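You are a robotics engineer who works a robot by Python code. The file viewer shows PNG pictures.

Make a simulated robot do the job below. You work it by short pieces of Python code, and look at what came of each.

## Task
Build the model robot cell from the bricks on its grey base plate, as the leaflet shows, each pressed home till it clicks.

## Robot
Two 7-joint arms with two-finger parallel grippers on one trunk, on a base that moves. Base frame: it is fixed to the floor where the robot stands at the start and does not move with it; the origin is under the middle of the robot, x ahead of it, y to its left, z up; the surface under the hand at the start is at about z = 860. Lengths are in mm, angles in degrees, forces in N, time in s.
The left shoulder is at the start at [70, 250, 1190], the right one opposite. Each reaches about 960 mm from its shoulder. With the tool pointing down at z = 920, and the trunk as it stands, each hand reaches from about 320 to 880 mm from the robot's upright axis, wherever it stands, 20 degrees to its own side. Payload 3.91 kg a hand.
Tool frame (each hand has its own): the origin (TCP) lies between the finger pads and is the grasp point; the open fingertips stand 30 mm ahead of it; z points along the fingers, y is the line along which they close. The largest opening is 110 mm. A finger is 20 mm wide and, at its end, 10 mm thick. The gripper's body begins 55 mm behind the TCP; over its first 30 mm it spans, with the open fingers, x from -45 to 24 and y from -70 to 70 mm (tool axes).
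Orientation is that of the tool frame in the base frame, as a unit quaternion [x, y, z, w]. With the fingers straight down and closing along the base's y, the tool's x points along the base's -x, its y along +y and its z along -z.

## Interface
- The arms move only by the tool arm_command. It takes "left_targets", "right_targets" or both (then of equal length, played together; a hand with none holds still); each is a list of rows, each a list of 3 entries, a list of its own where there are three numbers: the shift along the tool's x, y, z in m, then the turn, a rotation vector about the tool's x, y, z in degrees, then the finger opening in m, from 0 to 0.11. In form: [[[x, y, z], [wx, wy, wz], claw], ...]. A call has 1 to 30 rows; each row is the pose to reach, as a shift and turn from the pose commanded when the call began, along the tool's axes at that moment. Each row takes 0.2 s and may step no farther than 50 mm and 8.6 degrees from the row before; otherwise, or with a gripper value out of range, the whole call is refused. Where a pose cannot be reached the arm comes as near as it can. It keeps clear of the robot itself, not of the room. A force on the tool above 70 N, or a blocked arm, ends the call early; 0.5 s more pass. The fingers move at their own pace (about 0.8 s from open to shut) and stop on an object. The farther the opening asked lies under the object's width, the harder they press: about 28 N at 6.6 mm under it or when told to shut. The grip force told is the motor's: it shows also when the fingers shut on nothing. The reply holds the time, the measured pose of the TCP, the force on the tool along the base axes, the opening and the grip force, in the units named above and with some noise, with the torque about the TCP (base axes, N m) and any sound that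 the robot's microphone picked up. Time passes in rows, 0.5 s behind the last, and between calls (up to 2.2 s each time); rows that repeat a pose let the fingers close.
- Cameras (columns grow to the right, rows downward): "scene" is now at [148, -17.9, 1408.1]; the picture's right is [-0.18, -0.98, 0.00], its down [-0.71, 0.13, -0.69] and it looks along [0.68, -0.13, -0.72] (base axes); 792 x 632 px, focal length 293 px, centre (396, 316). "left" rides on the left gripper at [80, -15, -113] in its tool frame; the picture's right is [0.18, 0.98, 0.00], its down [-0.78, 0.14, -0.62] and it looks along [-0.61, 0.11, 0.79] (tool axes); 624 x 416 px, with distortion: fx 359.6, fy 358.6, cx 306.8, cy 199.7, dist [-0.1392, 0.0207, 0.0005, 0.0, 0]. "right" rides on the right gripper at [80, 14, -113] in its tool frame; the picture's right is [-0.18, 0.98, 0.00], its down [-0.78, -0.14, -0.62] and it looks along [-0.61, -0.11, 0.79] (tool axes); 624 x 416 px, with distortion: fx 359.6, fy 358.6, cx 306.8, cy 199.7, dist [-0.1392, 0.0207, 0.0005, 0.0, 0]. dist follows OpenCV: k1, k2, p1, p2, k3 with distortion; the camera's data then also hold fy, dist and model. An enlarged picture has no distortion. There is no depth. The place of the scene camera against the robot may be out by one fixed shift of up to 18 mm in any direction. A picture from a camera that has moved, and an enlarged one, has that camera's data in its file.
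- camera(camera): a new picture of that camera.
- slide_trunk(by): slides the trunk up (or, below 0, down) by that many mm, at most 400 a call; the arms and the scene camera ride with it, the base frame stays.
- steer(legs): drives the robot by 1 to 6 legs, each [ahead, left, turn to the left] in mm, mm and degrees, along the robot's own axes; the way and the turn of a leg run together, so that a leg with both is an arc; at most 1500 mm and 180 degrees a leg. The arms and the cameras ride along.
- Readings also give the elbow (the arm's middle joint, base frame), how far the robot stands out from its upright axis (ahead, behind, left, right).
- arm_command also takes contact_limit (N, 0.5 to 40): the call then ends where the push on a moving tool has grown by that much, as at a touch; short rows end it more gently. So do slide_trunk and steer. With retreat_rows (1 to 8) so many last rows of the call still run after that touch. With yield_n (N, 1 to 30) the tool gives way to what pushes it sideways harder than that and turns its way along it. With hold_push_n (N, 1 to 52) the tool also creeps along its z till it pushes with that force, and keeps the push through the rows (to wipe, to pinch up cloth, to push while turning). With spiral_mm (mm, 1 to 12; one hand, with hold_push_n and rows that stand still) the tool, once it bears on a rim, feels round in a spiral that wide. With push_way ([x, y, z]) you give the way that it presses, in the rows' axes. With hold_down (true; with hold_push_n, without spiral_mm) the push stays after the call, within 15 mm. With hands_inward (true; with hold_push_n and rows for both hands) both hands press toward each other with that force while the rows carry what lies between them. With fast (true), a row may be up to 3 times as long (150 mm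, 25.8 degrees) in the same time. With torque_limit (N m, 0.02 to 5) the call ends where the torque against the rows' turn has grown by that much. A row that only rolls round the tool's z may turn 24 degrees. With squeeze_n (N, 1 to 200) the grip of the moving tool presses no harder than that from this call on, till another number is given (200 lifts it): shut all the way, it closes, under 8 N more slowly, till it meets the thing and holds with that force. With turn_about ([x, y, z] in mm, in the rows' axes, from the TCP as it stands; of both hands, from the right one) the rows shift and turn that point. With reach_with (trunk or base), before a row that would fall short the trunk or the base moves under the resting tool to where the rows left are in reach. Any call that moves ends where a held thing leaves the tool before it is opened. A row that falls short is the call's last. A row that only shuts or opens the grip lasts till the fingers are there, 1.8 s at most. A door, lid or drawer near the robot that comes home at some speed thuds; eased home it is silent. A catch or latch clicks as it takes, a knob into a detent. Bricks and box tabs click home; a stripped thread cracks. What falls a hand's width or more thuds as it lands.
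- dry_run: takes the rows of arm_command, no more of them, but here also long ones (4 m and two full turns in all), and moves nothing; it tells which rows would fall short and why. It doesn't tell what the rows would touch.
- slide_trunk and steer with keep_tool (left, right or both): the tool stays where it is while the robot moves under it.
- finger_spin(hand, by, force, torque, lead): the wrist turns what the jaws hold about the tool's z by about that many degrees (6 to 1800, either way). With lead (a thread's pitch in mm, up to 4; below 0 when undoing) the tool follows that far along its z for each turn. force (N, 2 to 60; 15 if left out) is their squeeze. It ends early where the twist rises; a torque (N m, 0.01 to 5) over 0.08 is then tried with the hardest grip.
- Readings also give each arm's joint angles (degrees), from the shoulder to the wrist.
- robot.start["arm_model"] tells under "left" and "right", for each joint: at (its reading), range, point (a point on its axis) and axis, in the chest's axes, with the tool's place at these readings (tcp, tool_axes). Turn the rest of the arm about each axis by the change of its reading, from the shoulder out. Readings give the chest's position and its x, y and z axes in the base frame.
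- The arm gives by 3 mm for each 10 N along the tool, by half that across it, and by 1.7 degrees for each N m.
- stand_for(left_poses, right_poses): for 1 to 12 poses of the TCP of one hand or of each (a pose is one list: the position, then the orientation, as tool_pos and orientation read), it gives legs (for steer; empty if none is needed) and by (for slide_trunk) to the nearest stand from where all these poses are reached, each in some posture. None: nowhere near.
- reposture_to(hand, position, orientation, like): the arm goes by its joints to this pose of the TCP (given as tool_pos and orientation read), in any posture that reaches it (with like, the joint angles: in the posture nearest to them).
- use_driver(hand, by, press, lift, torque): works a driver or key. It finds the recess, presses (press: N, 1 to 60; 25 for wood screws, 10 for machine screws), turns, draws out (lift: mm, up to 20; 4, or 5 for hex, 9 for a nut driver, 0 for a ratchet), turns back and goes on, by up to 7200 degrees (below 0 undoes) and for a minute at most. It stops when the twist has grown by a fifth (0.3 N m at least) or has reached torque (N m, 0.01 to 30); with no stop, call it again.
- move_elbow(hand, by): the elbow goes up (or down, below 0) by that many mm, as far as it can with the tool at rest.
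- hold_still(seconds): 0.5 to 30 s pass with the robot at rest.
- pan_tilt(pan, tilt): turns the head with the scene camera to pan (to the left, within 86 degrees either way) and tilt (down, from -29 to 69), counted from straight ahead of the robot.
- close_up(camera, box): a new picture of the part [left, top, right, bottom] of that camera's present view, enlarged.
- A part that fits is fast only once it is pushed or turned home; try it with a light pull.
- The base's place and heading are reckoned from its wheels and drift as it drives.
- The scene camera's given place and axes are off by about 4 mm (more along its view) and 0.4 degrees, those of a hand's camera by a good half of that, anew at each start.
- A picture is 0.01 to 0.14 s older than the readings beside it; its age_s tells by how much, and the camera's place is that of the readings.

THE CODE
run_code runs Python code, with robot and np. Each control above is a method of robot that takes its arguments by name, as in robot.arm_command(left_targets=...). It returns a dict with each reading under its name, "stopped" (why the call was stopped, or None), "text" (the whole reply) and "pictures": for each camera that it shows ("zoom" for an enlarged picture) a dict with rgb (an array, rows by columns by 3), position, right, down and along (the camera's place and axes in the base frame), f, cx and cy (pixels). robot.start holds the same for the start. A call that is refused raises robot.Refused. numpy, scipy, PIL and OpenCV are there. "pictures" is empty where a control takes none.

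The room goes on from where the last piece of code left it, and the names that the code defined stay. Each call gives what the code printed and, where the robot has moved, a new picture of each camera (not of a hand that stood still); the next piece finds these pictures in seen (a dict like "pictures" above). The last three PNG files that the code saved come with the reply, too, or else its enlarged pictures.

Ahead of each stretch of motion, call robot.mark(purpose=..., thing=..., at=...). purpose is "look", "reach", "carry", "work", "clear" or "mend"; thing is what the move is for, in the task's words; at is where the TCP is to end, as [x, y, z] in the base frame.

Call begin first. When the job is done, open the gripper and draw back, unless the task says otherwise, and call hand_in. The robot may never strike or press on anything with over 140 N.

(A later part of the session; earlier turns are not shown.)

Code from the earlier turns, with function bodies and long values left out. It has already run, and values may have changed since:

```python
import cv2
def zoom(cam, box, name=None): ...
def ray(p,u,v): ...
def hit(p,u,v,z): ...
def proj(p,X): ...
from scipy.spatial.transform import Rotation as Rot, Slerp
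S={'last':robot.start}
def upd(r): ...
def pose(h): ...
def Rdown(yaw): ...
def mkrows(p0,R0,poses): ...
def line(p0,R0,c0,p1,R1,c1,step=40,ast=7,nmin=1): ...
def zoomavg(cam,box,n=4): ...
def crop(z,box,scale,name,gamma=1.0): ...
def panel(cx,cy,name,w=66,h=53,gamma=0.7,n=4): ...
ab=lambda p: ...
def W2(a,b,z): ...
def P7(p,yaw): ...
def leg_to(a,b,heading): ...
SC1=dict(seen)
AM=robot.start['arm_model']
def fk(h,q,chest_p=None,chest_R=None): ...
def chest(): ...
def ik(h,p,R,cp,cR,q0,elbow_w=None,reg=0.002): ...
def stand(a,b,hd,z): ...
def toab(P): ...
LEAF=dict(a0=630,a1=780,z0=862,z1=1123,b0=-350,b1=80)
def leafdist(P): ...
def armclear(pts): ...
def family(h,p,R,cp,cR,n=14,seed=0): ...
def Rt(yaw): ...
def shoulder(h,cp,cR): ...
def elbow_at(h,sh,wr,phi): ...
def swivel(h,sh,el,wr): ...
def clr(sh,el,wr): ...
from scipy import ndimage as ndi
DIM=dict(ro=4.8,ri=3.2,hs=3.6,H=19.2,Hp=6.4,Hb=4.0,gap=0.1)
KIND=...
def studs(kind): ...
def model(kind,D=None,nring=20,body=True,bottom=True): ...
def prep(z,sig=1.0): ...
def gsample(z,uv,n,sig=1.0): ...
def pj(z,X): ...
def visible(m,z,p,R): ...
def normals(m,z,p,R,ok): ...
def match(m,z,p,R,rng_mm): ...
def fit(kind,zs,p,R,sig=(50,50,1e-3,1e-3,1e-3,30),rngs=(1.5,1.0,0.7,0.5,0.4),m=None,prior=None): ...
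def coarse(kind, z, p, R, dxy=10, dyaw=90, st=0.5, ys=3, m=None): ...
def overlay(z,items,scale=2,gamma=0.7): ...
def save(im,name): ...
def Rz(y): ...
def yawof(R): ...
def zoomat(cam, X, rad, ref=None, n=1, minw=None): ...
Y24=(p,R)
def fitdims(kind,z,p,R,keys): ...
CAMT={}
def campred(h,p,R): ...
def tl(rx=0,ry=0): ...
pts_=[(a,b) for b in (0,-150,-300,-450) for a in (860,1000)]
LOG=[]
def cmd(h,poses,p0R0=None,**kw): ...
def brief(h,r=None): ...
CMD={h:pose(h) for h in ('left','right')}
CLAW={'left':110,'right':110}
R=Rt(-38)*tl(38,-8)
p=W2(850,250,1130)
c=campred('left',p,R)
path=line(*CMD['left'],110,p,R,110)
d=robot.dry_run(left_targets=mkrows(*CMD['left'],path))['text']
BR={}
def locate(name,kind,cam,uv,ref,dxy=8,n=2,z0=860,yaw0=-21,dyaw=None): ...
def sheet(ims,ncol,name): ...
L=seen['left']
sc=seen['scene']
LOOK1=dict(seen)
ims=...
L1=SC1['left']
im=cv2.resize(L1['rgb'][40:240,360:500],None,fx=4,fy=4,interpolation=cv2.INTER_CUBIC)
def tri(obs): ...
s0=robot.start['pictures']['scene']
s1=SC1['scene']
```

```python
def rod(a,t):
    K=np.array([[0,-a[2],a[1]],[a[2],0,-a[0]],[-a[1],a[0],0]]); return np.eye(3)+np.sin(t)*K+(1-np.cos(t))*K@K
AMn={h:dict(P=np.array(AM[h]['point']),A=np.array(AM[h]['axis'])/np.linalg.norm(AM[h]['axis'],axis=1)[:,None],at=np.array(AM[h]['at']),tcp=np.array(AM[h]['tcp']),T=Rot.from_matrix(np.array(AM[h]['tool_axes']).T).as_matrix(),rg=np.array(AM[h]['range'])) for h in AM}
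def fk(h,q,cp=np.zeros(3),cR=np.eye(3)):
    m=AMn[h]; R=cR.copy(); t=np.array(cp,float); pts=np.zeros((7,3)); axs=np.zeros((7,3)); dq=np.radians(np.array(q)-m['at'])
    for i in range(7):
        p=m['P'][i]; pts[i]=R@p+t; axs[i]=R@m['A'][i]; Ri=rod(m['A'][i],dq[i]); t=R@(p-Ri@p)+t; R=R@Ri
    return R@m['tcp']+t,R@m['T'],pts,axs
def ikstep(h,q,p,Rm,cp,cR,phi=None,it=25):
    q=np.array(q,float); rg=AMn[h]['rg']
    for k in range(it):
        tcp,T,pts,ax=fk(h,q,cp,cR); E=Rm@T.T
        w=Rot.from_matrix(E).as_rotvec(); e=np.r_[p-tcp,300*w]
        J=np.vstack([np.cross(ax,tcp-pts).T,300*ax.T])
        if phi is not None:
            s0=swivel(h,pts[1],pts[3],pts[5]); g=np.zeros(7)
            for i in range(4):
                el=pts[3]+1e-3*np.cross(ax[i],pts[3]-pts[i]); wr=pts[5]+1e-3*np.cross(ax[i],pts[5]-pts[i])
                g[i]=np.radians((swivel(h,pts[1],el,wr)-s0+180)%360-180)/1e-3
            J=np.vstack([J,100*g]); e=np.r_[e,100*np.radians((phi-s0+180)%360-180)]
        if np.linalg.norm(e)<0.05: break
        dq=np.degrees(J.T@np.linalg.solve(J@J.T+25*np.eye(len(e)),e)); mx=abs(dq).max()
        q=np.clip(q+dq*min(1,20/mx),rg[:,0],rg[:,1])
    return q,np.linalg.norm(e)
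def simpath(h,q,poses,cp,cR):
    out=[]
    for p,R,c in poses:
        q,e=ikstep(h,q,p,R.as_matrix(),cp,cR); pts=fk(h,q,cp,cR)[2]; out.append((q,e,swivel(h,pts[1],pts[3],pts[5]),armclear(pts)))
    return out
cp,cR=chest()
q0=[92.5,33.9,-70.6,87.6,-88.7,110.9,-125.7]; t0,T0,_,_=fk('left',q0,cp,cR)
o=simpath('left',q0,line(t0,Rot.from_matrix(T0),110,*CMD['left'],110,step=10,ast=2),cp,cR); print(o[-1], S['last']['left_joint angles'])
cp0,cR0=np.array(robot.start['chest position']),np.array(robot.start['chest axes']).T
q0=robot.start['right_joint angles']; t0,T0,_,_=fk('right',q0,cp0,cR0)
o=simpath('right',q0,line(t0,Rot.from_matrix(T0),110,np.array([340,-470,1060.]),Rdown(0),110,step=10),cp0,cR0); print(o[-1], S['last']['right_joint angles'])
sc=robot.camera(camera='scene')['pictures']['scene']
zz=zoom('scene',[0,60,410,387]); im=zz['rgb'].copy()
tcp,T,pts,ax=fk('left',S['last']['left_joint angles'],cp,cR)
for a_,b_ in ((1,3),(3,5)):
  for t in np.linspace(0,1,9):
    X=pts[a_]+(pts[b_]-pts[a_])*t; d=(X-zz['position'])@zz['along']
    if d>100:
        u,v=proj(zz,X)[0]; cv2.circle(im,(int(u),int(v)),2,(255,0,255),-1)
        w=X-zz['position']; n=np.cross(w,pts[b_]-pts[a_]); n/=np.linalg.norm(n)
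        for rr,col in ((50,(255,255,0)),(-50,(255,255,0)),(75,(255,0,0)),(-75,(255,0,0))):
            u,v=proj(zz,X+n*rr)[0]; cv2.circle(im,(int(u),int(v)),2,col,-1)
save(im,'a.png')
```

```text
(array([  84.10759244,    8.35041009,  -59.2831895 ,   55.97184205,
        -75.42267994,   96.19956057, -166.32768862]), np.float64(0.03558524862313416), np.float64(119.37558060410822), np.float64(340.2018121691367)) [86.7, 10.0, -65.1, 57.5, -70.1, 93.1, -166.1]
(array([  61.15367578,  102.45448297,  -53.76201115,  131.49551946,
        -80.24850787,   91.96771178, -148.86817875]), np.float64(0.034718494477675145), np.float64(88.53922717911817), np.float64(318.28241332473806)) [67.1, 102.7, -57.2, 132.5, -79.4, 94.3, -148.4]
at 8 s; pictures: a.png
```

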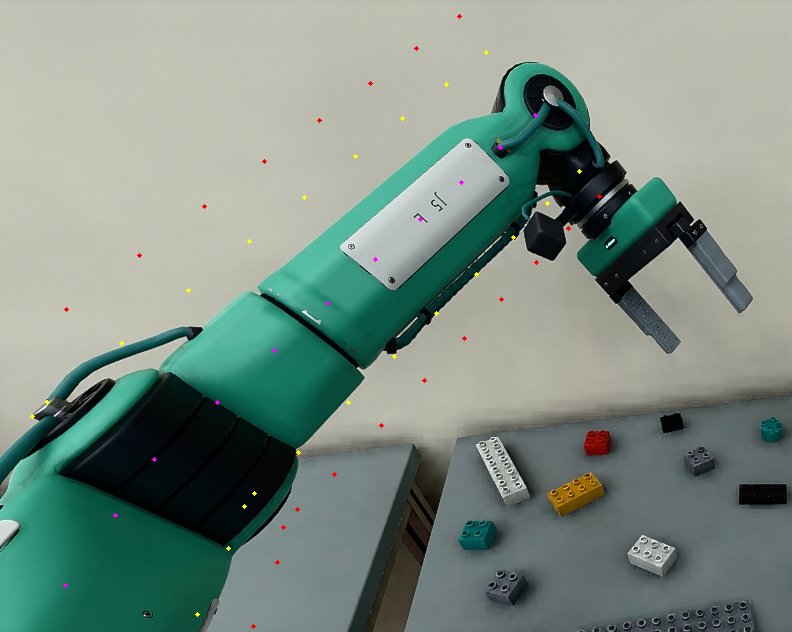

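```python
BR['slopeB']['p']=BR['slopeB']['p']+16*np.r_[-BR['slopeB']['R'].apply([1,0,0])[:2],0]; BR['slopeB']['R']=Rz(180)*BR['slopeB']['R']
def tcp_for(tip,R): return np.array(tip)-30*R.apply([0,0,1])
picks=[('k26',968,20,3,0),('y26',949,-206,-34,0),('d24b',970,-88,-97,0),('d24b',970,-88,-7,0),('k12b',867,-29,-182,0),('slopeB',984,-307,-77,0),('k12a',1000,283,8,-15),('k24p',833,177,-102,0),('rndB',950,140,-65,0),('gB',909,253,-68,0),('w28',943,523,23,0),('w28',943,523,23,-12),('red',972,392,-9,-20),('t23p',571,-123,-88,0),('d24a',532,85,-111,0),('rndA',691,137,-67,0),('y22',456,160,-16,-20),('slopeA',568,518,-49,0),('plate',600,320,-90,0)]
print('tilt sign: tool z',toab((Rt(0)*tl(0,-15)).apply([0,0,1])).round(2))
for a0,b0,hd,zc in [(178,90,55,1400),(178,40,55,1400),(178,60,65,1420)]:
    cp,cR=stand(a0,b0,hd,zc); print('stand',a0,b0,hd,zc,toab(shoulder('right',cp,cR)).round())
    for n,a,b,yaw,ry in picks:
        R=Rt(yaw)*tl(0,ry); p=tcp_for(W2(a,b,866),R); o=[]; qs=None
        for phi in (20,45,70,95):
            q,e=ikstep('right',[35,80,-85,75,-75,45,np.clip(20-177-yaw,-160,160)],p,R.as_matrix(),cp,cR,phi=phi,it=40)
            o.append(int(armclear(fk('right',q,cp,cR)[2])) if e<2 else None)
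            if phi==45: qs=q.round().astype(int)
        print('   ',n,yaw,ry,o,qs)
```

```text
tilt sign: tool z [[ 0.26 -0.   -0.97]]
stand 178 90 55 1400 [[ 423.    3. 1400.]]
    k26 3 0 [None, 141, 107, 51] [  79   78 -132   76  -76   39 -135]
    y26 -34 0 [127, None, 69, 28] [ -66   64   67   87  -69   43 -132]
    d24b -97 0 [None, 130, 93, 42] [ 26  87 -78  74 -74  40 -49]
    d24b -7 0 [None, 130, 93, 42] [  26   87  -78   74  -74   40 -139]
    k12b -182 0 [None, 68, 46, 8] [  7  90 -61  96 -98  36  67]
    slopeB -77 0 [128, 106, 76, 42] [ -52   76    3   50  -59   48 -107]
    k12a 8 -15 [None, 158, 119, 70] [  82   49 -136   65  -90   35 -107]
    k24p -102 0 [None, 76, 50, 19] [  91   62 -146   96  -97   36   14]
    rndB -65 0 [None, 138, 114, 61] [  85   65 -138   77  -76   39  -54]
    gB -68 0 [None, 147, 109, 62] [  86   53 -139   76  -76   39  -39]
    w28 23 0 [None, None, None, None] [  75    6  -73    2 -103   57 -162]
    w28 23 -12 [None, 234, 212, 194] [  72   16 -133   22  -58   48 -142]
    red -9 -20 [None, 202, 148, 88] [  80   33 -135   55  -91   44  -82]
    t23p -88 0 [None, None, None, 162] [  94  133 -147  131 -151   48  -11]
    d24a -111 0 [None, None, 117, 134] [  71   56 -147  133 -160   56   94]
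    rndA -67 0 [None, None, 64, 67] [  89   64 -147  118 -130   40   15]
    y22 -16 -20 [None, None, None, 113] [  84  -11 -147  130 -134   60   51]
    slopeA -49 0 [None, 342, 257, 168] [  88    6 -142   79  -78   38   -8]
    plate -90 0 [None, None, 149, 73] [  91   28 -147  109 -116   37   59]
stand 178 40 55 1400 [[ 423.  -47. 1400.]]
    k26 3 0 [None, 144, 113, 57] [  82   73 -135   75  -75   39 -131]
    y26 -34 0 [132, None, 75, 30] [ -66   63   74   94  -71   42 -125]
    d24b -97 0 [None, 136, 100, 46] [  69   84 -121   76  -76   39  -42]
    d24b -7 0 [None, 136, 100, 46] [  69   84 -121   76  -76   39 -132]
    k12b -182 0 [None, None, 53, 13] [  95   83 -147   96  -98   36   73]
    slopeB -77 0 [137, 113, 80, 41] [-55  79   5  57 -63  45 -98]
    k12a 8 -15 [None, 149, 114, 71] [  81   42 -135   58  -84   37 -110]
    k24p -102 0 [None, 76, 53, 26] [  90   56 -144   92  -93   36   14]
    rndB -65 0 [None, 138, 117, 68] [  84   59 -137   73  -74   40  -53]
    gB -68 0 [None, 141, 108, 66] [  85   46 -138   70  -71   41  -40]
    w28 23 0 [None, None, None, None] [  76   -4  -66    4 -106   58 -168]
    w28 23 -12 [None, None, None, None] [  72    2  -65    2 -118   47 -154]
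    red -9 -20 [None, 183, 140, 97] [  77   26 -134   42  -83   46  -89]
    t23p -88 0 [None, None, None, 162] [  96  119 -147  135 -157   51    8]
    d24a -111 0 [None, None, 111, 92] [  81   43 -147  131 -155   51  104]
    rndA -67 0 [None, None, 61, 63] [  90   56 -147  114 -125   38   18]
    y22 -16 -20 [None, None, 229, 97] [  86   -8 -147  125 -127   59   40]
    slopeA -49 0 [None, 328, 249, 175] [  86    2 -141   68  -69   42  -18]
    plate -90 0 [None, 227, 149, 76] [  91   23 -146  102 -106   36   52]
stand 178 60 65 1420 [[ 434.   17. 1420.]]
    k26 3 0 [None, 144, 110, 57] [   5   86  -59   76  -79   38 -135]
    y26 -34 0 [None, None, 73, 32] [ -66   66   37   75  -72   40 -128]
    d24b -97 0 [153, 133, 96, 47] [-66  79  13  74 -76  38 -49]
    d24b -7 0 [153, 133, 96, 47] [ -66   79   13   73  -76   38 -139]
    k12b -182 0 [80, None, 47, 10] [-66  53  71 116 -88  36  50]
    slopeB -77 0 [None, 108, 80, 49] [ -63   66   14   47  -59   47 -110]
    k12a 8 -15 [None, 166, 126, 77] [  76   60 -131   66  -94   34 -104]
    k24p -102 0 [None, 79, 53, 21] [  84   74 -140   96 -102   35   17]
    rndB -65 0 [None, 141, 118, 67] [  73   76 -127   77  -79   37  -53]
    gB -68 0 [None, 152, 115, 67] [  81   64 -135   77  -79   37  -37]
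    w28 23 0 [None, None, None, None] [  70   18  -70    2 -103   57 -159]
    w28 23 -12 [None, 245, 212, 186] [  71   28 -130   29  -62   44 -137]
    red -9 -20 [None, 213, 158, 97] [  77   44 -132   57  -94   43  -78]
    t23p -88 0 [None, None, None, 162] [ -66   30   20  129 -150   49  -20]
    d24a -111 0 [None, 121, 120, 149] [  53   66 -131  131 -164   57   93]
    rndA -67 0 [None, 66, 64, 68] [  76   75 -139  117 -135   40   17]
    y22 -16 -20 [None, None, None, 142] [  82   -6 -147  129 -135   58   56]
    slopeA -49 0 [None, 353, 269, 177] [  86   16 -142   80  -82   37   -4]
    plate -90 0 [None, None, 156, 77] [  87   37 -147  109 -122   37   64]
at 8 s; pictures: none, as the robot has not moved
```

```python
picksL=[('k26',968,20,3,0,866),('y26',949,-206,-34,0,866),('y26',949,-206,146,0,866),('d24b',970,-88,83,0,866),('k12b',867,-29,178,0,866),('slopeB',984,-307,103,0,866),('slopeB',984,-307,283,-12,866),('k12a',1000,283,8,-15,866),('k24p',833,177,78,0,866),('w28',943,523,23,0,866),('t23p',571,-123,92,0,866),('d24a',532,85,69,0,866),('rndA',691,137,113,0,866),('y22',456,160,-16,-20,866),('slopeA',568,518,131,0,866),('plate',600,320,90,0,875),('plateHi',600,320,90,0,1040)]
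for a0,b0,hd,zc in [(178,20,-35,1330),(178,-40,-35,1330),(178,-60,-45,1350)]:
    cp,cR=stand(a0,b0,hd,zc); print('stand',a0,b0,hd,zc,toab(shoulder('left',cp,cR)).round(),'plate in robot frame',(cR.T@(W2(600,320,860)-cp)).round())
    for n,a,b,yaw,ry,zt in picksL:
        R=Rt(yaw)*tl(0,ry); p=tcp_for(W2(a,b,zt),R); o=[]; qs=[]
        for phi in (45,70,95,120):
            q,e=ikstep('left',[50,50,-85,75,-85,55,np.clip(40-177+yaw,-160,160)],p,R.as_matrix(),cp,cR,phi=phi,it=40)
            o.append(int(armclear(fk('left',q,cp,cR)[2])) if e<2 else None)
            if phi in(70,120): qs.append(q.round().astype(int).tolist())
        print('   ',n,yaw,ry,o,*qs)
```

```text
stand 178 20 -35 1330 [[ 378.  185. 1330.]] plate in robot frame [ 170.  488. -470.]
    k26 3 0 [129, 118, 104, 90] [77, 50, -109, 68, -87, 61, -122] [41, 42, -39, 68, -126, 88, -131]
    y26 -34 0 [90, 74, 44, 8] [77, 19, -111, 42, -79, 65, -157] [60, 18, -58, 42, -125, 82, -161]
    y26 146 0 [90, 74, 44, 8] [77, 19, -111, 42, -79, 65, 23] [60, 18, -58, 42, -125, 82, 19]
    d24b 83 0 [119, 95, 58, 30] [78, 36, -110, 57, -83, 62, -41] [52, 32, -50, 57, -126, 86, -47]
    k12b 178 0 [71, 59, 39, 34] [80, 50, -114, 87, -95, 59, 73] [34, 42, -41, 87, -128, 92, 60]
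    slopeB 103 0 [None, None, None, None] [82, -8, -49, 6, -131, 62, -41] [64, -4, -93, 2, -88, 85, -39]
    slopeB 283 -12 [None, None, None, None] [115, 27, 40, 2, -158, 14, 110] [71, 4, -147, 8, -28, 61, 144]
    k12a 8 -15 [None, 253, 252, 246] [55, 77, -86, 78, -105, 49, -128] [7, 53, 0, 78, -136, 77, -146]
    k24p 78 0 [None, 116, 116, 116] [65, 78, -100, 102, -104, 58, -38] [-2, 50, -2, 102, -130, 94, -57]
    w28 23 0 [415, 422, 417, 396] [-5, 80, -21, 55, -83, 63, -157] [-5, 59, 23, 55, -125, 85, -163]
    t23p 92 0 [161, 120, 87, 102] [84, 28, -126, 117, -115, 59, 45] [37, 34, -71, 117, -134, 96, 20]
    d24a 69 0 [None, 186, 194, 196] [71, 60, -129, 139, -142, 66, 19] [-12, 51, -34, 139, -149, 95, -21]
    rndA 113 0 [None, 81, 81, 81] [63, 78, -105, 124, -121, 60, 23] [-16, 47, -4, 124, -136, 96, -6]
    y22 -16 -20 [None, None, None, None] [69, 25, -147, 144, -164, 96, -7] [1, 67, -88, 144, -164, 92, -69]
    slopeA 131 0 [463, None, 463, 463] [-66, 34, 54, 117, -109, 60, -38] [-48, 12, 65, 114, -133, 96, -60]
    plate 90 0 [278, None, 278, 278] [-66, 56, 44, 136, -126, 62, -34] [-46, 21, 38, 132, -140, 97, -66]
    plateHi 90 0 [None, None, None, None] [72, 129, -98, 144, -102, 68, -37] [-49, 34, 60, 144, -113, 115, -52]
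stand 178 -40 -35 1330 [[ 378.  125. 1330.]] plate in robot frame [ 135.  537. -470.]
    k26 3 0 [127, 111, 94, 78] [76, 56, -107, 72, -89, 60, -126] [34, 46, -32, 72, -127, 89, -135]
    y26 -34 0 [106, 87, 45, 1] [78, 29, -111, 54, -82, 63, -154] [54, 26, -54, 54, -125, 85, -160]
    y26 146 0 [106, 87, 45, 1] [78, 29, -111, 54, -82, 63, 26] [54, 26, -54, 54, -125, 85, 20]
    d24b 83 0 [125, 97, 53, 24] [78, 43, -109, 64, -86, 61, -41] [46, 38, -44, 64, -126, 87, -49]
    k12b 178 0 [None, 55, 30, 25] [79, 57, -112, 91, -97, 59, 70] [26, 46, -32, 91, -129, 93, 55]
    slopeB 103 0 [None, None, None, None] [74, -2, -34, 6, -142, 71, -43] [69, 1, -39, 6, -141, 73, -39]
    slopeB 283 -12 [81, 66, 43, 18] [75, 16, -110, 31, -69, 55, 149] [63, 14, -58, 31, -117, 69, 148]
    k12a 8 -15 [None, 245, 244, 235] [39, 80, -69, 75, -102, 48, -137] [2, 54, 8, 75, -134, 76, -153]
    k24p 78 0 [None, 116, 116, 116] [37, 84, -71, 102, -103, 58, -46] [-11, 49, 9, 101, -130, 94, -64]
    w28 23 0 [None, 377, 371, None] [2, 78, -27, 42, -79, 65, -169] [-1, 62, 22, 42, -125, 82, -172]
    t23p 92 0 [None, 116, 92, 113] [83, 36, -128, 124, -121, 60, 45] [29, 41, -65, 124, -137, 96, 17]
    d24a 69 0 [None, 196, 196, 196] [42, 76, -101, 142, -146, 68, 3] [-35, 43, -8, 142, -152, 94, -39]
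    rndA 113 0 [None, 81, 81, 81] [-5, 85, -37, 124, -121, 60, 12] [-26, 43, 11, 124, -137, 96, -16]
    y22 -16 -20 [None, None, None, None] [-66, -6, 14, 144, -164, 56, -172] [-54, -23, 37, 144, -156, 68, -172]
    slopeA 131 0 [453, None, 453, 453] [-66, 33, 56, 108, -104, 60, -48] [-48, 15, 70, 105, -131, 95, -68]
    plate 90 0 [278, None, 278, 278] [-66, 47, 49, 131, -120, 61, -49] [-47, 17, 48, 128, -137, 97, -77]
    plateHi 90 0 [329, 329, None, 329] [74, 137, -100, 140, -99, 68, -52] [-52, 29, 69, 140, -112, 114, -65]
stand 178 -60 -45 1350 [[ 404.   68. 1350.]] plate in robot frame [  26.  567. -490.]
    k26 3 0 [134, 113, 89, 69] [59, 73, -91, 78, -93, 58, -126] [11, 52, -6, 78, -128, 88, -138]
    y26 -34 0 [127, 107, 57, 1] [75, 48, -108, 67, -88, 60, -149] [40, 40, -40, 67, -127, 86, -158]
    y26 146 0 [127, 107, 57, 1] [75, 48, -108, 67, -88, 60, 31] [40, 40, -40, 67, -127, 86, 22]
    d24b 83 0 [139, 110, 59, 22] [71, 61, -103, 73, -90, 59, -39] [27, 48, -25, 73, -128, 88, -49]
    k12b 178 0 [None, 57, 25, 15] [62, 74, -98, 97, -103, 57, 70] [2, 49, -6, 97, -131, 92, 52]
    slopeB 103 0 [112, 94, 63, 25] [74, 29, -108, 39, -79, 64, -23] [57, 26, -52, 39, -125, 80, -26]
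    slopeB 283 -12 [123, 102, 60, 8] [74, 37, -108, 51, -78, 50, 159] [50, 33, -47, 51, -121, 72, 155]
    k12a 8 -15 [235, 238, 233, 221] [-45, 76, 15, 74, -102, 46, -143] [-19, 50, 33, 74, -134, 73, -159]
    k24p 78 0 [116, 116, 116, 116] [-64, 74, 29, 102, -107, 57, -52] [-29, 41, 32, 102, -132, 92, -72]
    w28 23 0 [None, None, None, None] [-32, 72, 9, 31, -76, 65, -172] [-18, 61, 44, 31, -124, 78, -172]
    t23p 92 0 [None, 106, 91, 124] [76, 51, -128, 129, -132, 61, 50] [7, 49, -46, 129, -143, 94, 15]
    d24a 69 0 [196, 196, 196, 196] [-59, 62, -3, 141, -154, 69, -17] [-53, 17, 15, 141, -158, 90, -61]
    rndA 113 0 [81, None, 81, 81] [-66, 67, 28, 125, -126, 60, 3] [-41, 28, 31, 124, -140, 94, -28]
    y22 -16 -20 [None, None, None, None] [-66, -23, 31, 141, -150, 52, -172] [-43, -23, 64, 144, -138, 74, -172]
    slopeA 131 0 [None, None, None, 439] [-66, 22, 56, 98, -102, 60, -59] [-49, 8, 80, 96, -131, 92, -77]
    plate 90 0 [278, None, 278, 278] [-66, 29, 48, 125, -119, 61, -62] [-48, 4, 62, 122, -137, 95, -90]
    plateHi 90 0 [None, None, None, 329] [-66, 20, 80, 137, -91, 69, -70] [-56, 13, 80, 135, -116, 112, -79]
at 8 s; pictures: none, as the robot has not moved
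```

```python
from scipy.spatial import cKDTree
def boxpts(x0,x1,y0,y1,z0,z1,s=6):
    g=[np.linspace(a,b,max(2,int((b-a)/s)+1)) for a,b in ((x0,x1),(y0,y1),(z0,z1))]
    P=np.stack(np.meshgrid(*g,indexing='ij'),-1).reshape(-1,3)
    return P[(np.isin(P[:,0],(x0,x1))|np.isin(P[:,1],(y0,y1))|np.isin(P[:,2],(z0,z1)))]
def cylpts(r,z0,z1): return np.array([[r*np.cos(a),r*np.sin(a),z] for z in np.linspace(z0,z1,7) for a in np.linspace(0,6.283,30)])
BODY=np.vstack([boxpts(-24,24,-63,63,-108,-55,8),boxpts(-45,-24,-45,45,-108,-55,8),cylpts(44,-150,-108),cylpts(60,-235,-150),boxpts(70,112,-36,6,-145,-100,8),boxpts(40,80,-25,0,-145,-120,8)])
def fingpts(w): return np.vstack([boxpts(-10,10,s*w/2 if s>0 else -w/2-t,w/2+t if s>0 else -w/2,z0,z1,5) for s in (1,-1) for t,z0,z1 in ((10,0,30),(15,-55,0))])
def leafpts():
    L=LEAF; P=[]
    for t in np.linspace(0,1,50):
        for b in np.linspace(L['b0'],L['b1'],72): P.append((L['a0']+t*(L['a1']-L['a0']),b,L['z0']+t*(L['z1']-L['z0'])))
    for b in (-9,-262):
        for t in np.linspace(0,1,30):
            a_=L['a0']+t*130; z_=L['z0']+t*226
            for a in np.linspace(a_,825+(760-825)*t,12): P.append((a,b,z_))
    for a in np.linspace(630,835,25):
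        for b in np.linspace(L['b0'],L['b1'],50): P.append((a,b,863))
    return np.array(P)
LT=cKDTree(leafpts()); WALL=1062
def inbox(P,kind,p,R):
    nx,ny,hk=KIND[kind]; Q=R.inv().apply(P-p); H=DIM[hk]+DIM['hs']
    d=np.c_[abs(Q[:,0])-nx*8,abs(Q[:,1])-ny*8,abs(Q[:,2]-H/2)-H/2]
    return (np.linalg.norm(np.maximum(d,0),axis=1)+np.minimum(d.max(1),0)).min()
PLACED=[]   # (kind, local position, local yaw)
BASE=[W2(600,320,860),Rz(69.25)]
def placed_world(): return [(k,BASE[0]+BASE[1].apply(q),BASE[1]*Rz(y)) for k,q,y in PLACED]
BR.pop('k12a_sc',None)
BR['y24']=dict(kind='b24',p=np.r_[Y24[0][:2],860],R=Y24[1]); BR['t22']=dict(kind='b22',p=W2(822,537,860),R=Rz(-21-25))
for n in ('d24a','rndA','w23a','gA','w23b','rndB','t23p','w28','slopeA','y22','red'): BR[n]['p'][2]=860
def clearance(p,R,w,held=None,skip=()):
    P=np.vstack([BODY,fingpts(w)]+([held] if held is not None else [])); Pw=R.apply(P)+p; Q=toab(Pw)
    o=dict(leaf=LT.query(Q)[0].min(),wall=WALL-Q[:,0].max(),table=Q[:,2].min()-860)
    low=Pw[Pw[:,2]<960]
    o['loose']=min([inbox(low,b['kind'],b['p'],b['R']) for n,b in BR.items() if n not in skip]+[99]) if len(low) else 99
    o['model']=min([inbox(Pw,*it) for it in placed_world()+[('base',*BASE)]])
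    return o
def check(h,poses,held=None,skip=(),verbose=False,q=None,cc=None):
    cp,cR=cc or chest(); q=q if q is not None else S['last'][h+'_joint angles']; sim=simpath(h,q,poses,cp,cR); worst={}
    for i,((p,R,c),(q,e,sw,ac)) in enumerate(zip(poses,sim)):
        o=clearance(p,R,c,held,skip); o['arm']=ac; rg=AMn[h]['rg']; o['jmargin']=np.minimum(q-rg[:,0],rg[:,1]-q).min(); o['ik']=-e
        if verbose: print(i,toab(p)[0].round(),q.round(),int(sw),{k:int(v) for k,v in o.items()})
        for k,v in o.items():
            if k not in worst or v<worst[k][0]: worst[k]=(int(round(v)),i)
    print('check n=%d'%len(poses),worst,'end q',q.round(),'swivel',int(sw)); return worst
from scipy.interpolate import CubicSpline
def curve(start,ways,step=44,ast=7.8,ease=True):
    # start, ways: (p,R,claw); a smooth path through the waypoints, with corners rounded
    W=[start]+list(ways); dense=[]
    for (p0,R0,c0),(p1,R1,c1) in zip(W[:-1],W[1:]):
        n=max(2,int(np.ceil(max(np.linalg.norm(np.array(p1)-p0)/step,np.degrees((R0.inv()*R1).magnitude())/ast)*10)))
        sl=Slerp([0,1],Rot.concatenate([R0,R1]))
        for t in np.arange(1 if dense else 0,n+1)/n: dense.append(np.r_[np.array(p0)+(np.array(p1)-p0)*t,sl(t).as_quat(),c0+(c1-c0)*t])
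    D=np.array(dense)
    for i in range(1,len(D)):
        if D[i,3:7]@D[i-1,3:7]<0: D[i,3:7]*=-1
    k=7; Dp=np.vstack([np.repeat(D[:1],k+3,0),D,np.repeat(D[-1:],k+3,0)])
    Ds=ndi.gaussian_filter1d(Dp,3.5,axis=0,mode='nearest'); Ds[-1]=D[-1]
    n=int(np.ceil((len(Ds)-1)/10)); idx=np.arange(1,n+1)*(len(Ds)-1)/n
    O=np.stack([np.interp(idx,np.arange(len(Ds)),Ds[:,j]) for j in range(8)],1)
    return [(o[:3],Rot.from_quat(o[3:7]),o[7]) for o in O]
def here(h='left'): return (CMD[h][0],CMD[h][1],CLAW[h])
cams=[robot.camera(camera='left') for i in range(4)]
print([c['pictures']['left']['position'].tolist() for c in cams],[c.get('left_tool_pos') for c in cams])
b=BR['d24a']; Rg=Rdown(yawof(b['R'])); pg=b['p']+[0,0,37]
path=curve(here(),[(pg+[0,0,60],Rg,60)]); check('left',path,verbose=True)
print(robot.dry_run(left_targets=mkrows(*CMD['left'],path))['text'])
```

```text
[[881.4, 36.4, 1219.3], [881.4, 36.4, 1219.3], [881.4, 36.4, 1219.3], [881.4, 36.4, 1219.3]] [None, None, None, None]
0 [ 847.  249. 1129.] [  86.   10.  -65.   57.  -70.   93. -166.] 113 {'leaf': 114, 'wall': 93, 'table': 204, 'loose': 99, 'model': 278, 'arm': 337, 'jmargin': 6, 'ik': 0}
1 [ 829.  239. 1119.] [  85.   12.  -67.   64.  -72.   89. -156.] 111 {'leaf': 98, 'wall': 120, 'table': 196, 'loose': 99, 'model': 256, 'arm': 317, 'jmargin': 16, 'ik': 0}
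2 [ 808.  228. 1107.] [  85.   14.  -69.   72.  -74.   85. -144.] 109 {'leaf': 82, 'wall': 151, 'table': 186, 'loose': 99, 'model': 231, 'arm': 294, 'jmargin': 28, 'ik': 0}
3 [ 787.  217. 1096.] [  85.   15.  -71.   78.  -77.   82. -132.] 107 {'leaf': 70, 'wall': 183, 'table': 177, 'loose': 99, 'model': 207, 'arm': 273, 'jmargin': 33, 'ik': 0}
4 [ 766.  206. 1084.] [  85.   15.  -73.   83.  -80.   79. -120.] 105 {'leaf': 60, 'wall': 213, 'table': 168, 'loose': 99, 'model': 184, 'arm': 253, 'jmargin': 35, 'ik': 0}
5 [ 744.  195. 1072.] [  85.   15.  -76.   87.  -83.   77. -108.] 102 {'leaf': 50, 'wall': 243, 'table': 158, 'loose': 99, 'model': 164, 'arm': 236, 'jmargin': 37, 'ik': 0}
6 [ 723.  184. 1061.] [ 86.  14. -78.  91. -86.  76. -96.] 100 {'leaf': 42, 'wall': 272, 'table': 149, 'loose': 99, 'model': 146, 'arm': 221, 'jmargin': 36, 'ik': 0}
7 [ 702.  173. 1049.] [ 87.  13. -80.  94. -89.  76. -85.] 98 {'leaf': 36, 'wall': 300, 'table': 140, 'loose': 99, 'model': 133, 'arm': 210, 'jmargin': 35, 'ik': 0}
8 [ 680.  162. 1038.] [ 88.  11. -83.  96. -91.  77. -73.] 96 {'leaf': 32, 'wall': 324, 'table': 131, 'loose': 99, 'model': 123, 'arm': 203, 'jmargin': 33, 'ik': 0}
9 [ 659.  151. 1026.] [ 88.   8. -85.  98. -93.  78. -62.] 94 {'leaf': 31, 'wall': 344, 'table': 122, 'loose': 99, 'model': 117, 'arm': 199, 'jmargin': 31, 'ik': 0}
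10 [ 638.  140. 1015.] [ 88.   6. -86.  99. -95.  79. -51.] 93 {'leaf': 34, 'wall': 364, 'table': 113, 'loose': 99, 'model': 113, 'arm': 199, 'jmargin': 28, 'ik': 0}
11 [ 616.  129. 1003.] [ 89.   2. -88.  99. -95.  81. -41.] 92 {'leaf': 39, 'wall': 384, 'table': 104, 'loose': 99, 'model': 111, 'arm': 202, 'jmargin': 25, 'ik': 0}
12 [595. 118. 991.] [ 88.  -1. -89.  99. -96.  83. -31.] 91 {'leaf': 47, 'wall': 405, 'table': 94, 'loose': 76, 'model': 111, 'arm': 206, 'jmargin': 22, 'ik': 0}
13 [574. 107. 980.] [ 88.  -4. -91.  98. -95.  85. -21.] 90 {'leaf': 57, 'wall': 424, 'table': 85, 'loose': 63, 'model': 114, 'arm': 212, 'jmargin': 18, 'ik': 0}
14 [553.  96. 968.] [ 87.  -8. -92.  97. -95.  87. -12.] 90 {'leaf': 69, 'wall': 443, 'table': 76, 'loose': 53, 'model': 121, 'arm': 218, 'jmargin': 15, 'ik': 0}
15 [535.  87. 958.] [ 87. -10. -93.  96. -94.  88.  -5.] 90 {'leaf': 80, 'wall': 459, 'table': 68, 'loose': 46, 'model': 131, 'arm': 223, 'jmargin': 12, 'ik': 0}
16 [532.  85. 957.] [ 87. -11. -93.  96. -94.  88.  -4.] 90 {'leaf': 81, 'wall': 462, 'table': 67, 'loose': 45, 'model': 133, 'arm': 223, 'jmargin': 12, 'ik': 0}
check n=17 {'leaf': (32, 9), 'wall': (94, 0), 'table': (67, 16), 'loose': (46, 16), 'model': (111, 11), 'arm': (199, 9), 'jmargin': (6, 0), 'ik': (0, 16)} end q [ 87. -11. -93.  96. -94.  88.  -4.] swivel 90
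every row is in reach
at 8 s; pictures: scene
```

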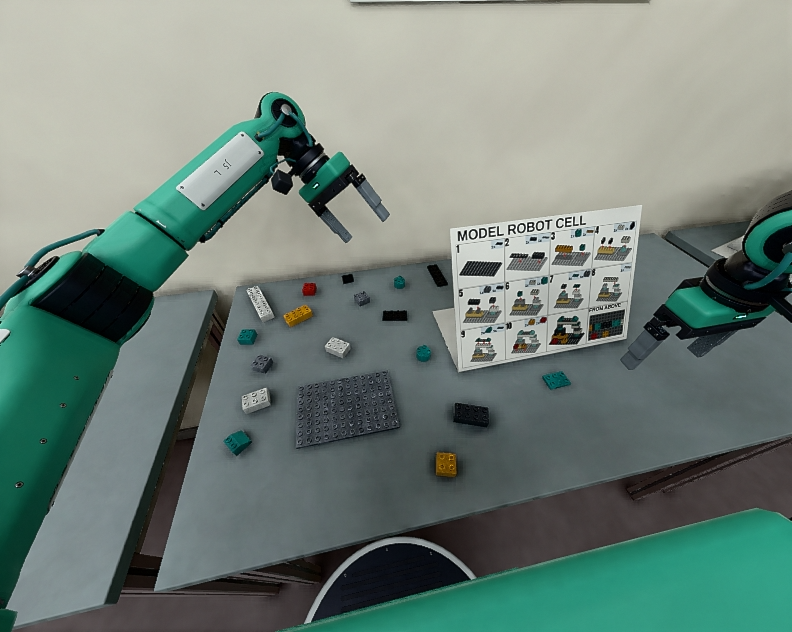

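```python
PAIRS=[]
def camR(c): return Rot.from_matrix(np.array([c['right'],c['down'],c['along']]).T)
def addpair(r,c,h='left'):
    p=np.array(r[h+'_tool_pos']);R=Rot.from_quat(r[h+'_orientation'])
    PAIRS.append((R.inv().apply(c['position']-p),R.inv()*camR(c)))
addpair(robot.start,robot.start['pictures']['left']); addpair(LOG[-1][2],seen['left'] if 'left' in seen else LOOK1['left'])
PAIRS.append((CAMT['left']['pos'],Rot.from_matrix(np.array([CAMT['left'][k] for k in('right','down','along')]).T)))
print([(a.round(1),b.as_rotvec(degrees=True).round(2)) for a,b in PAIRS])
CT=[np.mean([a for a,b in PAIRS],0),Rot.concatenate([b for a,b in PAIRS]).mean()]
def toolfrom(c): R=camR(c)*CT[1].inv(); return np.array(c['position'])-R.apply(CT[0]),R
def sync(h='left'):
    c=robot.camera(camera=h)['pictures'][h]; S['cam']=c; CMD[h]=toolfrom(c); return c
sync()
mid=Slerp([0,1],Rot.concatenate([CMD['left'][1],Rg]))(0.55)
path=curve(here(),[(W2(650,215,1035),mid,80),(pg+[0,0,55],Rg,58)]); w=check('left',path)
robot.mark(purpose='reach',thing='dark grey 2x4 brick',at=pg.tolist())
r=cmd('left',path); brief('left'); print(r['pictures'].keys())
c=sync(); addpair(r,c); print(toab(CMD['left'][0]),PAIRS[-1][0])
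```

```text
[(array([  77.2,  -15.3, -112.6]), array([-31.63, -26.42,  76.68])), (array([  80.5,  -15.1, -114.7]), array([-31.52, -26.56,  76.66])), (array([  78. ,  -14. , -111.6]), array([-31.51, -26.24,  76.64]))]
check n=17 {'leaf': (66, 12), 'wall': (94, 0), 'table': (62, 16), 'loose': (41, 16), 'model': (96, 12), 'arm': (221, 13), 'jmargin': (6, 0), 'ik': (0, 16)} end q [ 85. -11. -92.  95. -95.  89.  -4.] swivel 92
t=12.2 left ab=[532.4  85.  951.9] err=[ 0.3 -0.2 -0.1] rot_err=[-0.1  -0.05  0.12] F=[0.1, 0.6, 0.8] T=[0.0, 0.02, 0.0] w=58.2 g=0.0 q=[82.4, -10.8, -90.5, 96.1, -97.6, 91.5, -3.3] elbow=[ 622.  449. 1133.] swivel=96 leafclr=225 stopped=None
    ["left joints allow a turn about the tool's z of: [160.0, -180.0]"]
dict_keys([])
[[531.69936643  83.78523137 951.09497782]] [  79.81250156  -14.5766927  -112.30856879]
at 12 s; pictures: scene, left
```

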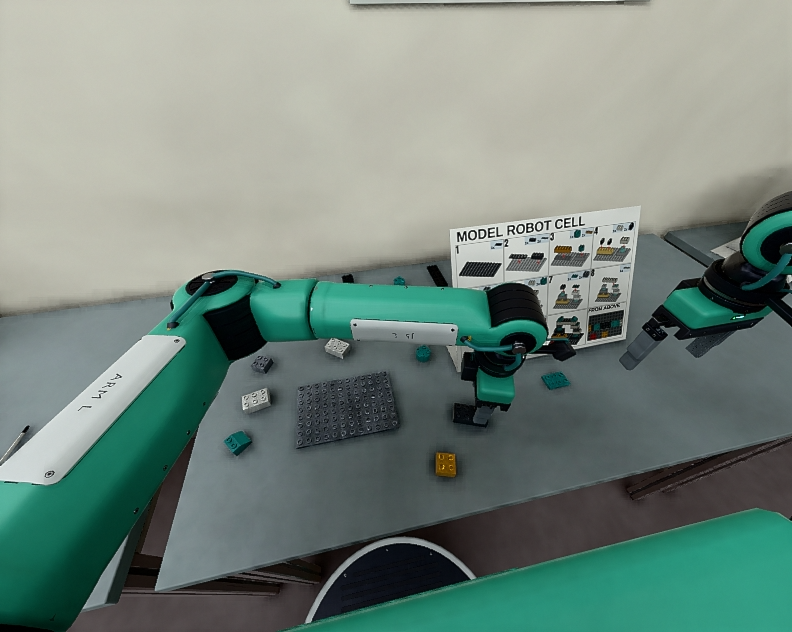

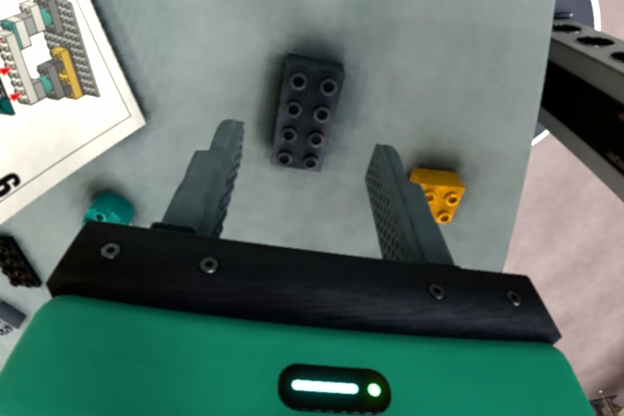

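```python
CT=[np.array([80,-14.6,-113.]),Rot.concatenate([b for a,b in PAIRS]).mean()]
c=sync(); pT,RT=CMD['left']; print(toab(pT),(RT*Rg.inv()).as_rotvec(degrees=True))
b=BR['d24a']; z=zoomat('left',b['p']+[0,0,15],42,ref=c,n=2)
p,R=coarse('b24',z,b['p'],b['R'],dxy=8,dyaw=6,ys=1.5)
p1,R1,inf=fit('b24',[z],p,R,sig=(50,50,20,1e-3,1e-3,30)); print(toab(p1),yawof(R1)+21,inf)
p2,R2,inf=fit('b24',[z],p1,R1,sig=(50,50,20,5,5,30)); print(toab(p2),(R2*Rz(-yawof(R2))).as_rotvec(degrees=True),yawof(R2)+21,inf)
VIEWS=[('d24a',z)]
o1=overlay(z,[('b24',p2,R2)],1)
def drawfingers(z,w,im,scale=1):
    pT,RT=toolfrom(z)
    for s in (1,-1):
        for a_,b_ in [((10,0,30),(-10,0,30)),((10,0,30),(10,0,-20)),((-10,0,30),(-10,0,-20)),((10,0,30),(10,10,30)),((10,10,30),(10,10,5))]:
            for t in np.linspace(0,1,12):
                q=np.array(a_)+(np.array(b_)-np.array(a_))*t; q=np.array([q[0],s*(w/2+q[1]),q[2]])
                u,v=(pj(z,pT+RT.apply(q))[0]+.5)*scale-.5; cv2.circle(im,(int(u*16),int(v*16)),16,(255,0,0),-1,cv2.LINE_AA,4)
    return im
ims=[]
for s in (-1,1):
    zf=zoomat('left',pT+RT.apply([0,s*32,18]),20,ref=c,n=2); ims.append(drawfingers(zf,58,overlay(zf,[],1))); VIEWS.append(('f58',zf))
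save(np.hstack(ims),'b.png'); save(o1,'a.png')
for uv in [(553,32),(545,98),(624,40),(624,190)]: print(uv,[ab(hit(c,*uv,zz)) for zz in (300,600,850)])
```

```text
[[532.4074954   85.09478824 951.11638083]] [-0.18145455 -0.04708491  0.17466923]
[[535.44629431  92.93723049 858.25765925]] 68.55453033503116 {'n': 433, 'inl': 0.89, 'med': 0.076, 'sd': array([0.09, 0.13, 0.32, 0.  , 0.  , 0.11])}
[[535.67947144  93.18584226 857.93024386]] [ 0.06396836 -0.59050086 -0.00152645] 68.47601621864126 {'n': 434, 'inl': 0.92, 'med': 0.067, 'sd': array([0.16, 0.22, 0.33, 0.35, 0.36, 0.12])}
(553, 32) [array([ 29., 238.]), array([221., 147.]), array([380.,  71.])]
(545, 98) [array([ 23., 392.]), array([217., 241.]), array([379., 114.])]
(624, 40) [array([-155.,  271.]), array([109., 167.]), array([329.,  80.])]
(624, 190) [array([-304.,  724.]), array([ 18., 442.]), array([287., 207.])]
at 12 s; pictures: b.png, a.png
```

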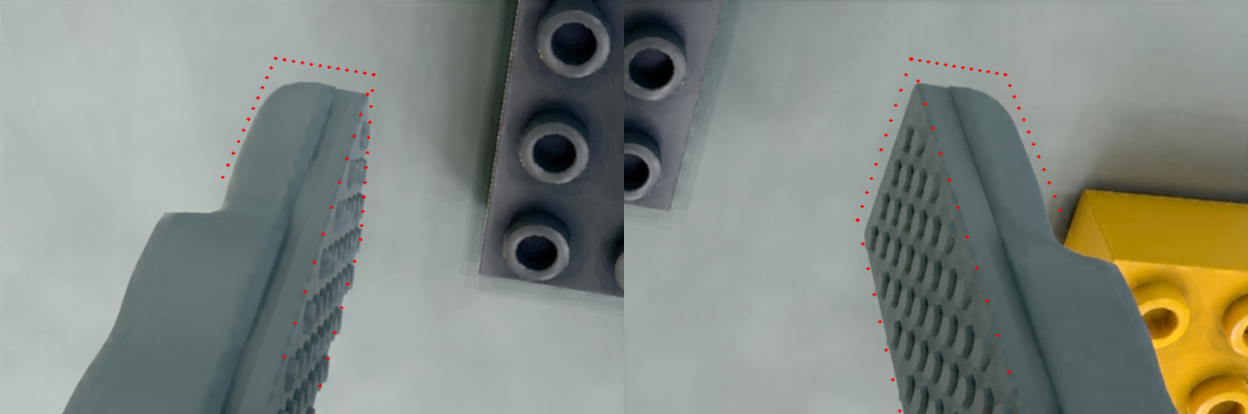

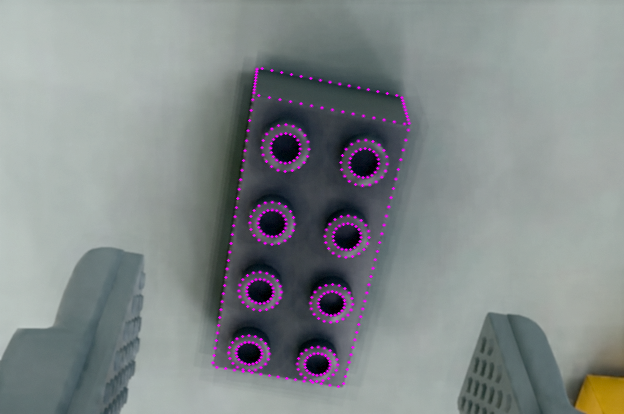

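```python
zf1,zf2=VIEWS[-2][1],VIEWS[-1][1]
def big(z,u,v,r=25,s=8):
    im=z['rgb'][v-r:v+r,u-r:u+r].astype(float); im=(im-im.min())/(im.max()-im.min())*255
    return cv2.resize(im.astype(np.uint8),None,fx=s,fy=s,interpolation=cv2.INTER_CUBIC)
L0=robot.start['pictures']['left']
avg=dict(L0); avg['rgb']=((L0['rgb'].astype(float)+SC1['left']['rgb']+LOOK1['left']['rgb'])/3).astype(np.uint8)
save(np.vstack([np.hstack([big(zf1,368,93),big(zf2,294,83),big(zf2,242,238)]),np.hstack([big(avg,184,115,10,20),big(avg,430,155,10,20),big(avg,416,187,10,20)])]),'a.png')
def toolray(z,u,v):
    pT,RT=toolfrom(z); return RT.inv().apply(ray(z,u,v))
d1=toolray(zf1,368.5,93.5); d2=toolray(zf2,294.5,83.5); d3=toolray(zf2,242,238)
for dz in (141,142,143,144,145):
    print(dz,[(CT[0]+d*dz/d[2]).round(2) for d in (d1,d2,d3)],[(CT[0]+d*dz/d[2]).round(2) for d in (toolray(L0,184.5,114.5),toolray(L0,430.5,154))])
```

```text
141 [array([  8.8 , -29.16,  28.  ]), array([ 8.46, 29.92, 28.  ]), array([-10.83,  29.91,  28.  ])] [array([  8.1 , -54.98,  28.  ]), array([ 8.15, 56.12, 28.  ])]
142 [array([  8.3 , -29.27,  29.  ]), array([ 7.95, 30.23, 29.  ]), array([-11.47,  30.23,  29.  ])] [array([  7.59, -55.27,  29.  ]), array([ 7.64, 56.62, 29.  ])]
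143 [array([  7.79, -29.37,  30.  ]), array([ 7.45, 30.55, 30.  ]), array([-12.12,  30.55,  30.  ])] [array([  7.08, -55.56,  30.  ]), array([ 7.13, 57.12, 30.  ])]
144 [array([  7.29, -29.47,  31.  ]), array([ 6.94, 30.86, 31.  ]), array([-12.76,  30.86,  31.  ])] [array([  6.57, -55.84,  31.  ]), array([ 6.62, 57.63, 31.  ])]
145 [array([  6.78, -29.58,  32.  ]), array([ 6.43, 31.18, 32.  ]), array([-13.4 ,  31.18,  32.  ])] [array([  6.06, -56.13,  32.  ]), array([ 6.11, 58.13, 32.  ])]
at 12 s; pictures: a.png
```

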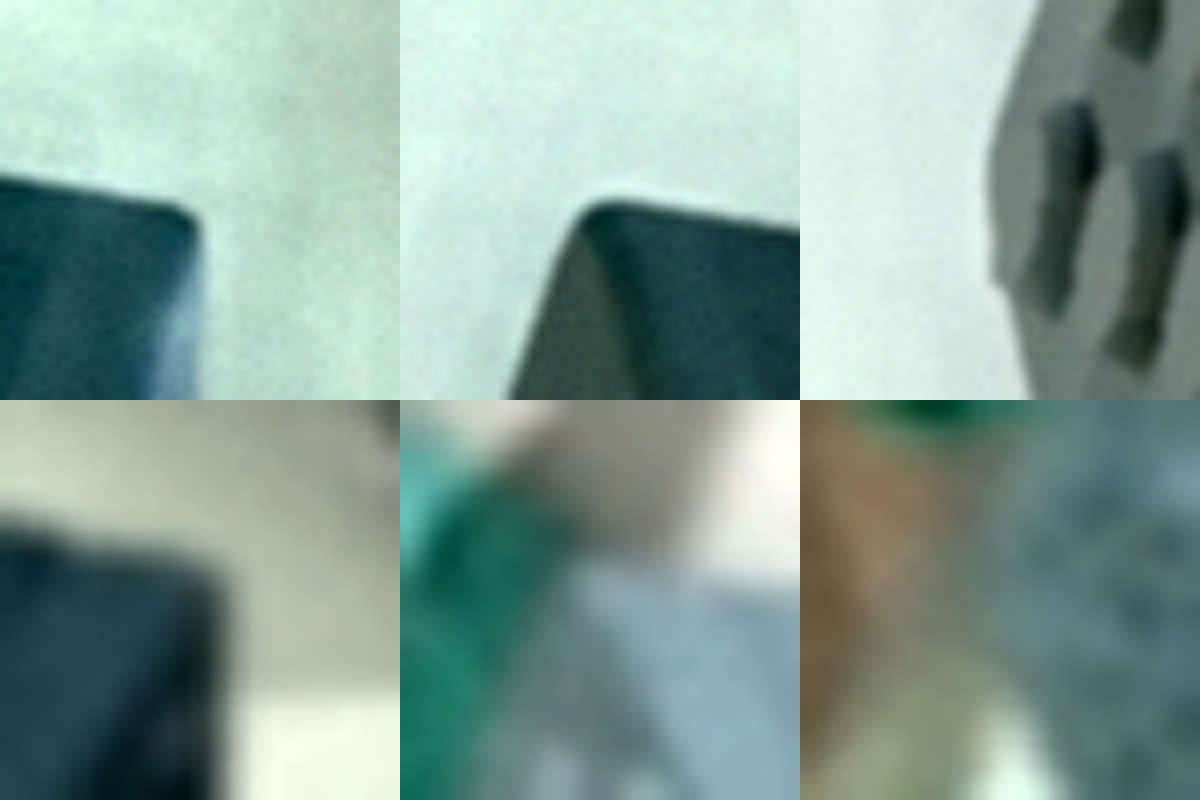

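```python
FC=np.array([-1.1,0.45,28.0])     # middle of the fingertips in the camera-derived tool frame
def tool_for(tip,R): return np.array(tip,float)-R.apply(FC)
BR['d24a']['p']=p1; BR['d24a']['R']=R1
Rg=Rdown(yawof(R1)); pg=tool_for(p1+[0,0,7.5],Rg)
path=curve(here(),[(pg+[0,0,22],Rg,48),(pg,Rg,44)],step=25)+[(pg,Rg,0)]
r=cmd('left',path); brief('left'); c=sync(); addpair(r,c)
print('pose err',toab(CMD['left'][0])-toab(pg),(CMD['left'][1]*Rg.inv()).as_rotvec(degrees=True))
def finger_occ(z,w):
    pT,RT=toolfrom(z); o=CT[0]
    def occ(Pw):
        Q=RT.inv().apply(Pw-pT); D=Q-o; out=np.zeros(len(Q),bool)
        boxes=[((-12.5,w/2-0.6,-60),(10,w/2+12,29.5)),((-12.5,-w/2-11,-60),(10,-w/2+1.5,29.5)),((-12.5,w/2,-60),(11,w/2+17,4)),((-12.5,-w/2-16,-60),(11,-w/2,4)),((-50,-70,-110),(24,70,-53))]
        for lo,hi in boxes:
            with np.errstate(divide='ignore',invalid='ignore'):
                t1=(np.array(lo)-o)/D; t2=(np.array(hi)-o)/D
            tn=np.minimum(t1,t2).max(1); tf=np.maximum(t1,t2).min(1); out|=(tn<=tf)&(tn<1)
        return out
    z['occ']=occ
z=zoomat('left',p1+[0,0,15],40,ref=c,n=2); finger_occ(z,31.6)
p2,R2,inf=fit('b24',[z],p1,R1,sig=(50,50,20,5,5,30),rngs=(2,1.5,1,0.7,0.5,0.4)); print(toab(p2),(R2*Rz(-yawof(R2))).as_rotvec(degrees=True),yawof(R2)+21,inf)
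p3,R3,inf=fit('b24',[z],p2,Rz(yawof(R2)),sig=(50,50,20,1e-3,1e-3,30)); print(toab(p3),yawof(R3)+21,inf)
pT,RT=CMD['left']; HELD=dict(kind='b24',p=RT.inv().apply(p2-pT),R=RT.inv()*R2); print(HELD['p'],HELD['R'].as_euler('xyz',degrees=True))
save(overlay(z,[('b24',p2,R2)],1.5),'a.png'); VIEWS.append(('d24a_grip',z))
```

```text
t=14.4 left ab=[535.5  92.1 895.1] err=[-0.   0.4  1.3] rot_err=[ 0.31  0.14 -0.01] F=[-0.4, 0.2, 0.4] T=[-0.01, 0.02, -0.03] w=30.6 g=27.8 q=[78.5, -9.7, -95.7, 95.0, -101.5, 87.5, -5.2] elbow=[ 617.  454. 1108.] swivel=95 leafclr=196 stopped=None
    ["left joints allow a turn about the tool's z of: [160.0, -190.0]"]
pose err [[0.96610539 1.15645649 1.1300747 ]] [ 0.37308483  0.08382293 -0.03440229]
[[535.75940788  92.77634222 859.57232054]] [ 4.92046688e-01 -5.13864753e-01 -2.84144378e-04] 68.45335957779248 {'n': 406, 'inl': 0.93, 'med': 0.061, 'sd': array([0.16, 0.22, 0.25, 0.34, 0.34, 0.14])}
[[535.58547185  92.17248885 860.14811901]] 68.51400004060318 {'n': 405, 'inl': 0.85, 'med': 0.082, 'sd': array([0.08, 0.13, 0.24, 0.  , 0.  , 0.12])}
[ 0.49999594  0.38255624 35.31638653] [ 179.64016223    0.49168916 -179.93652412]
at 14 s; pictures: scene, left, a.png
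```

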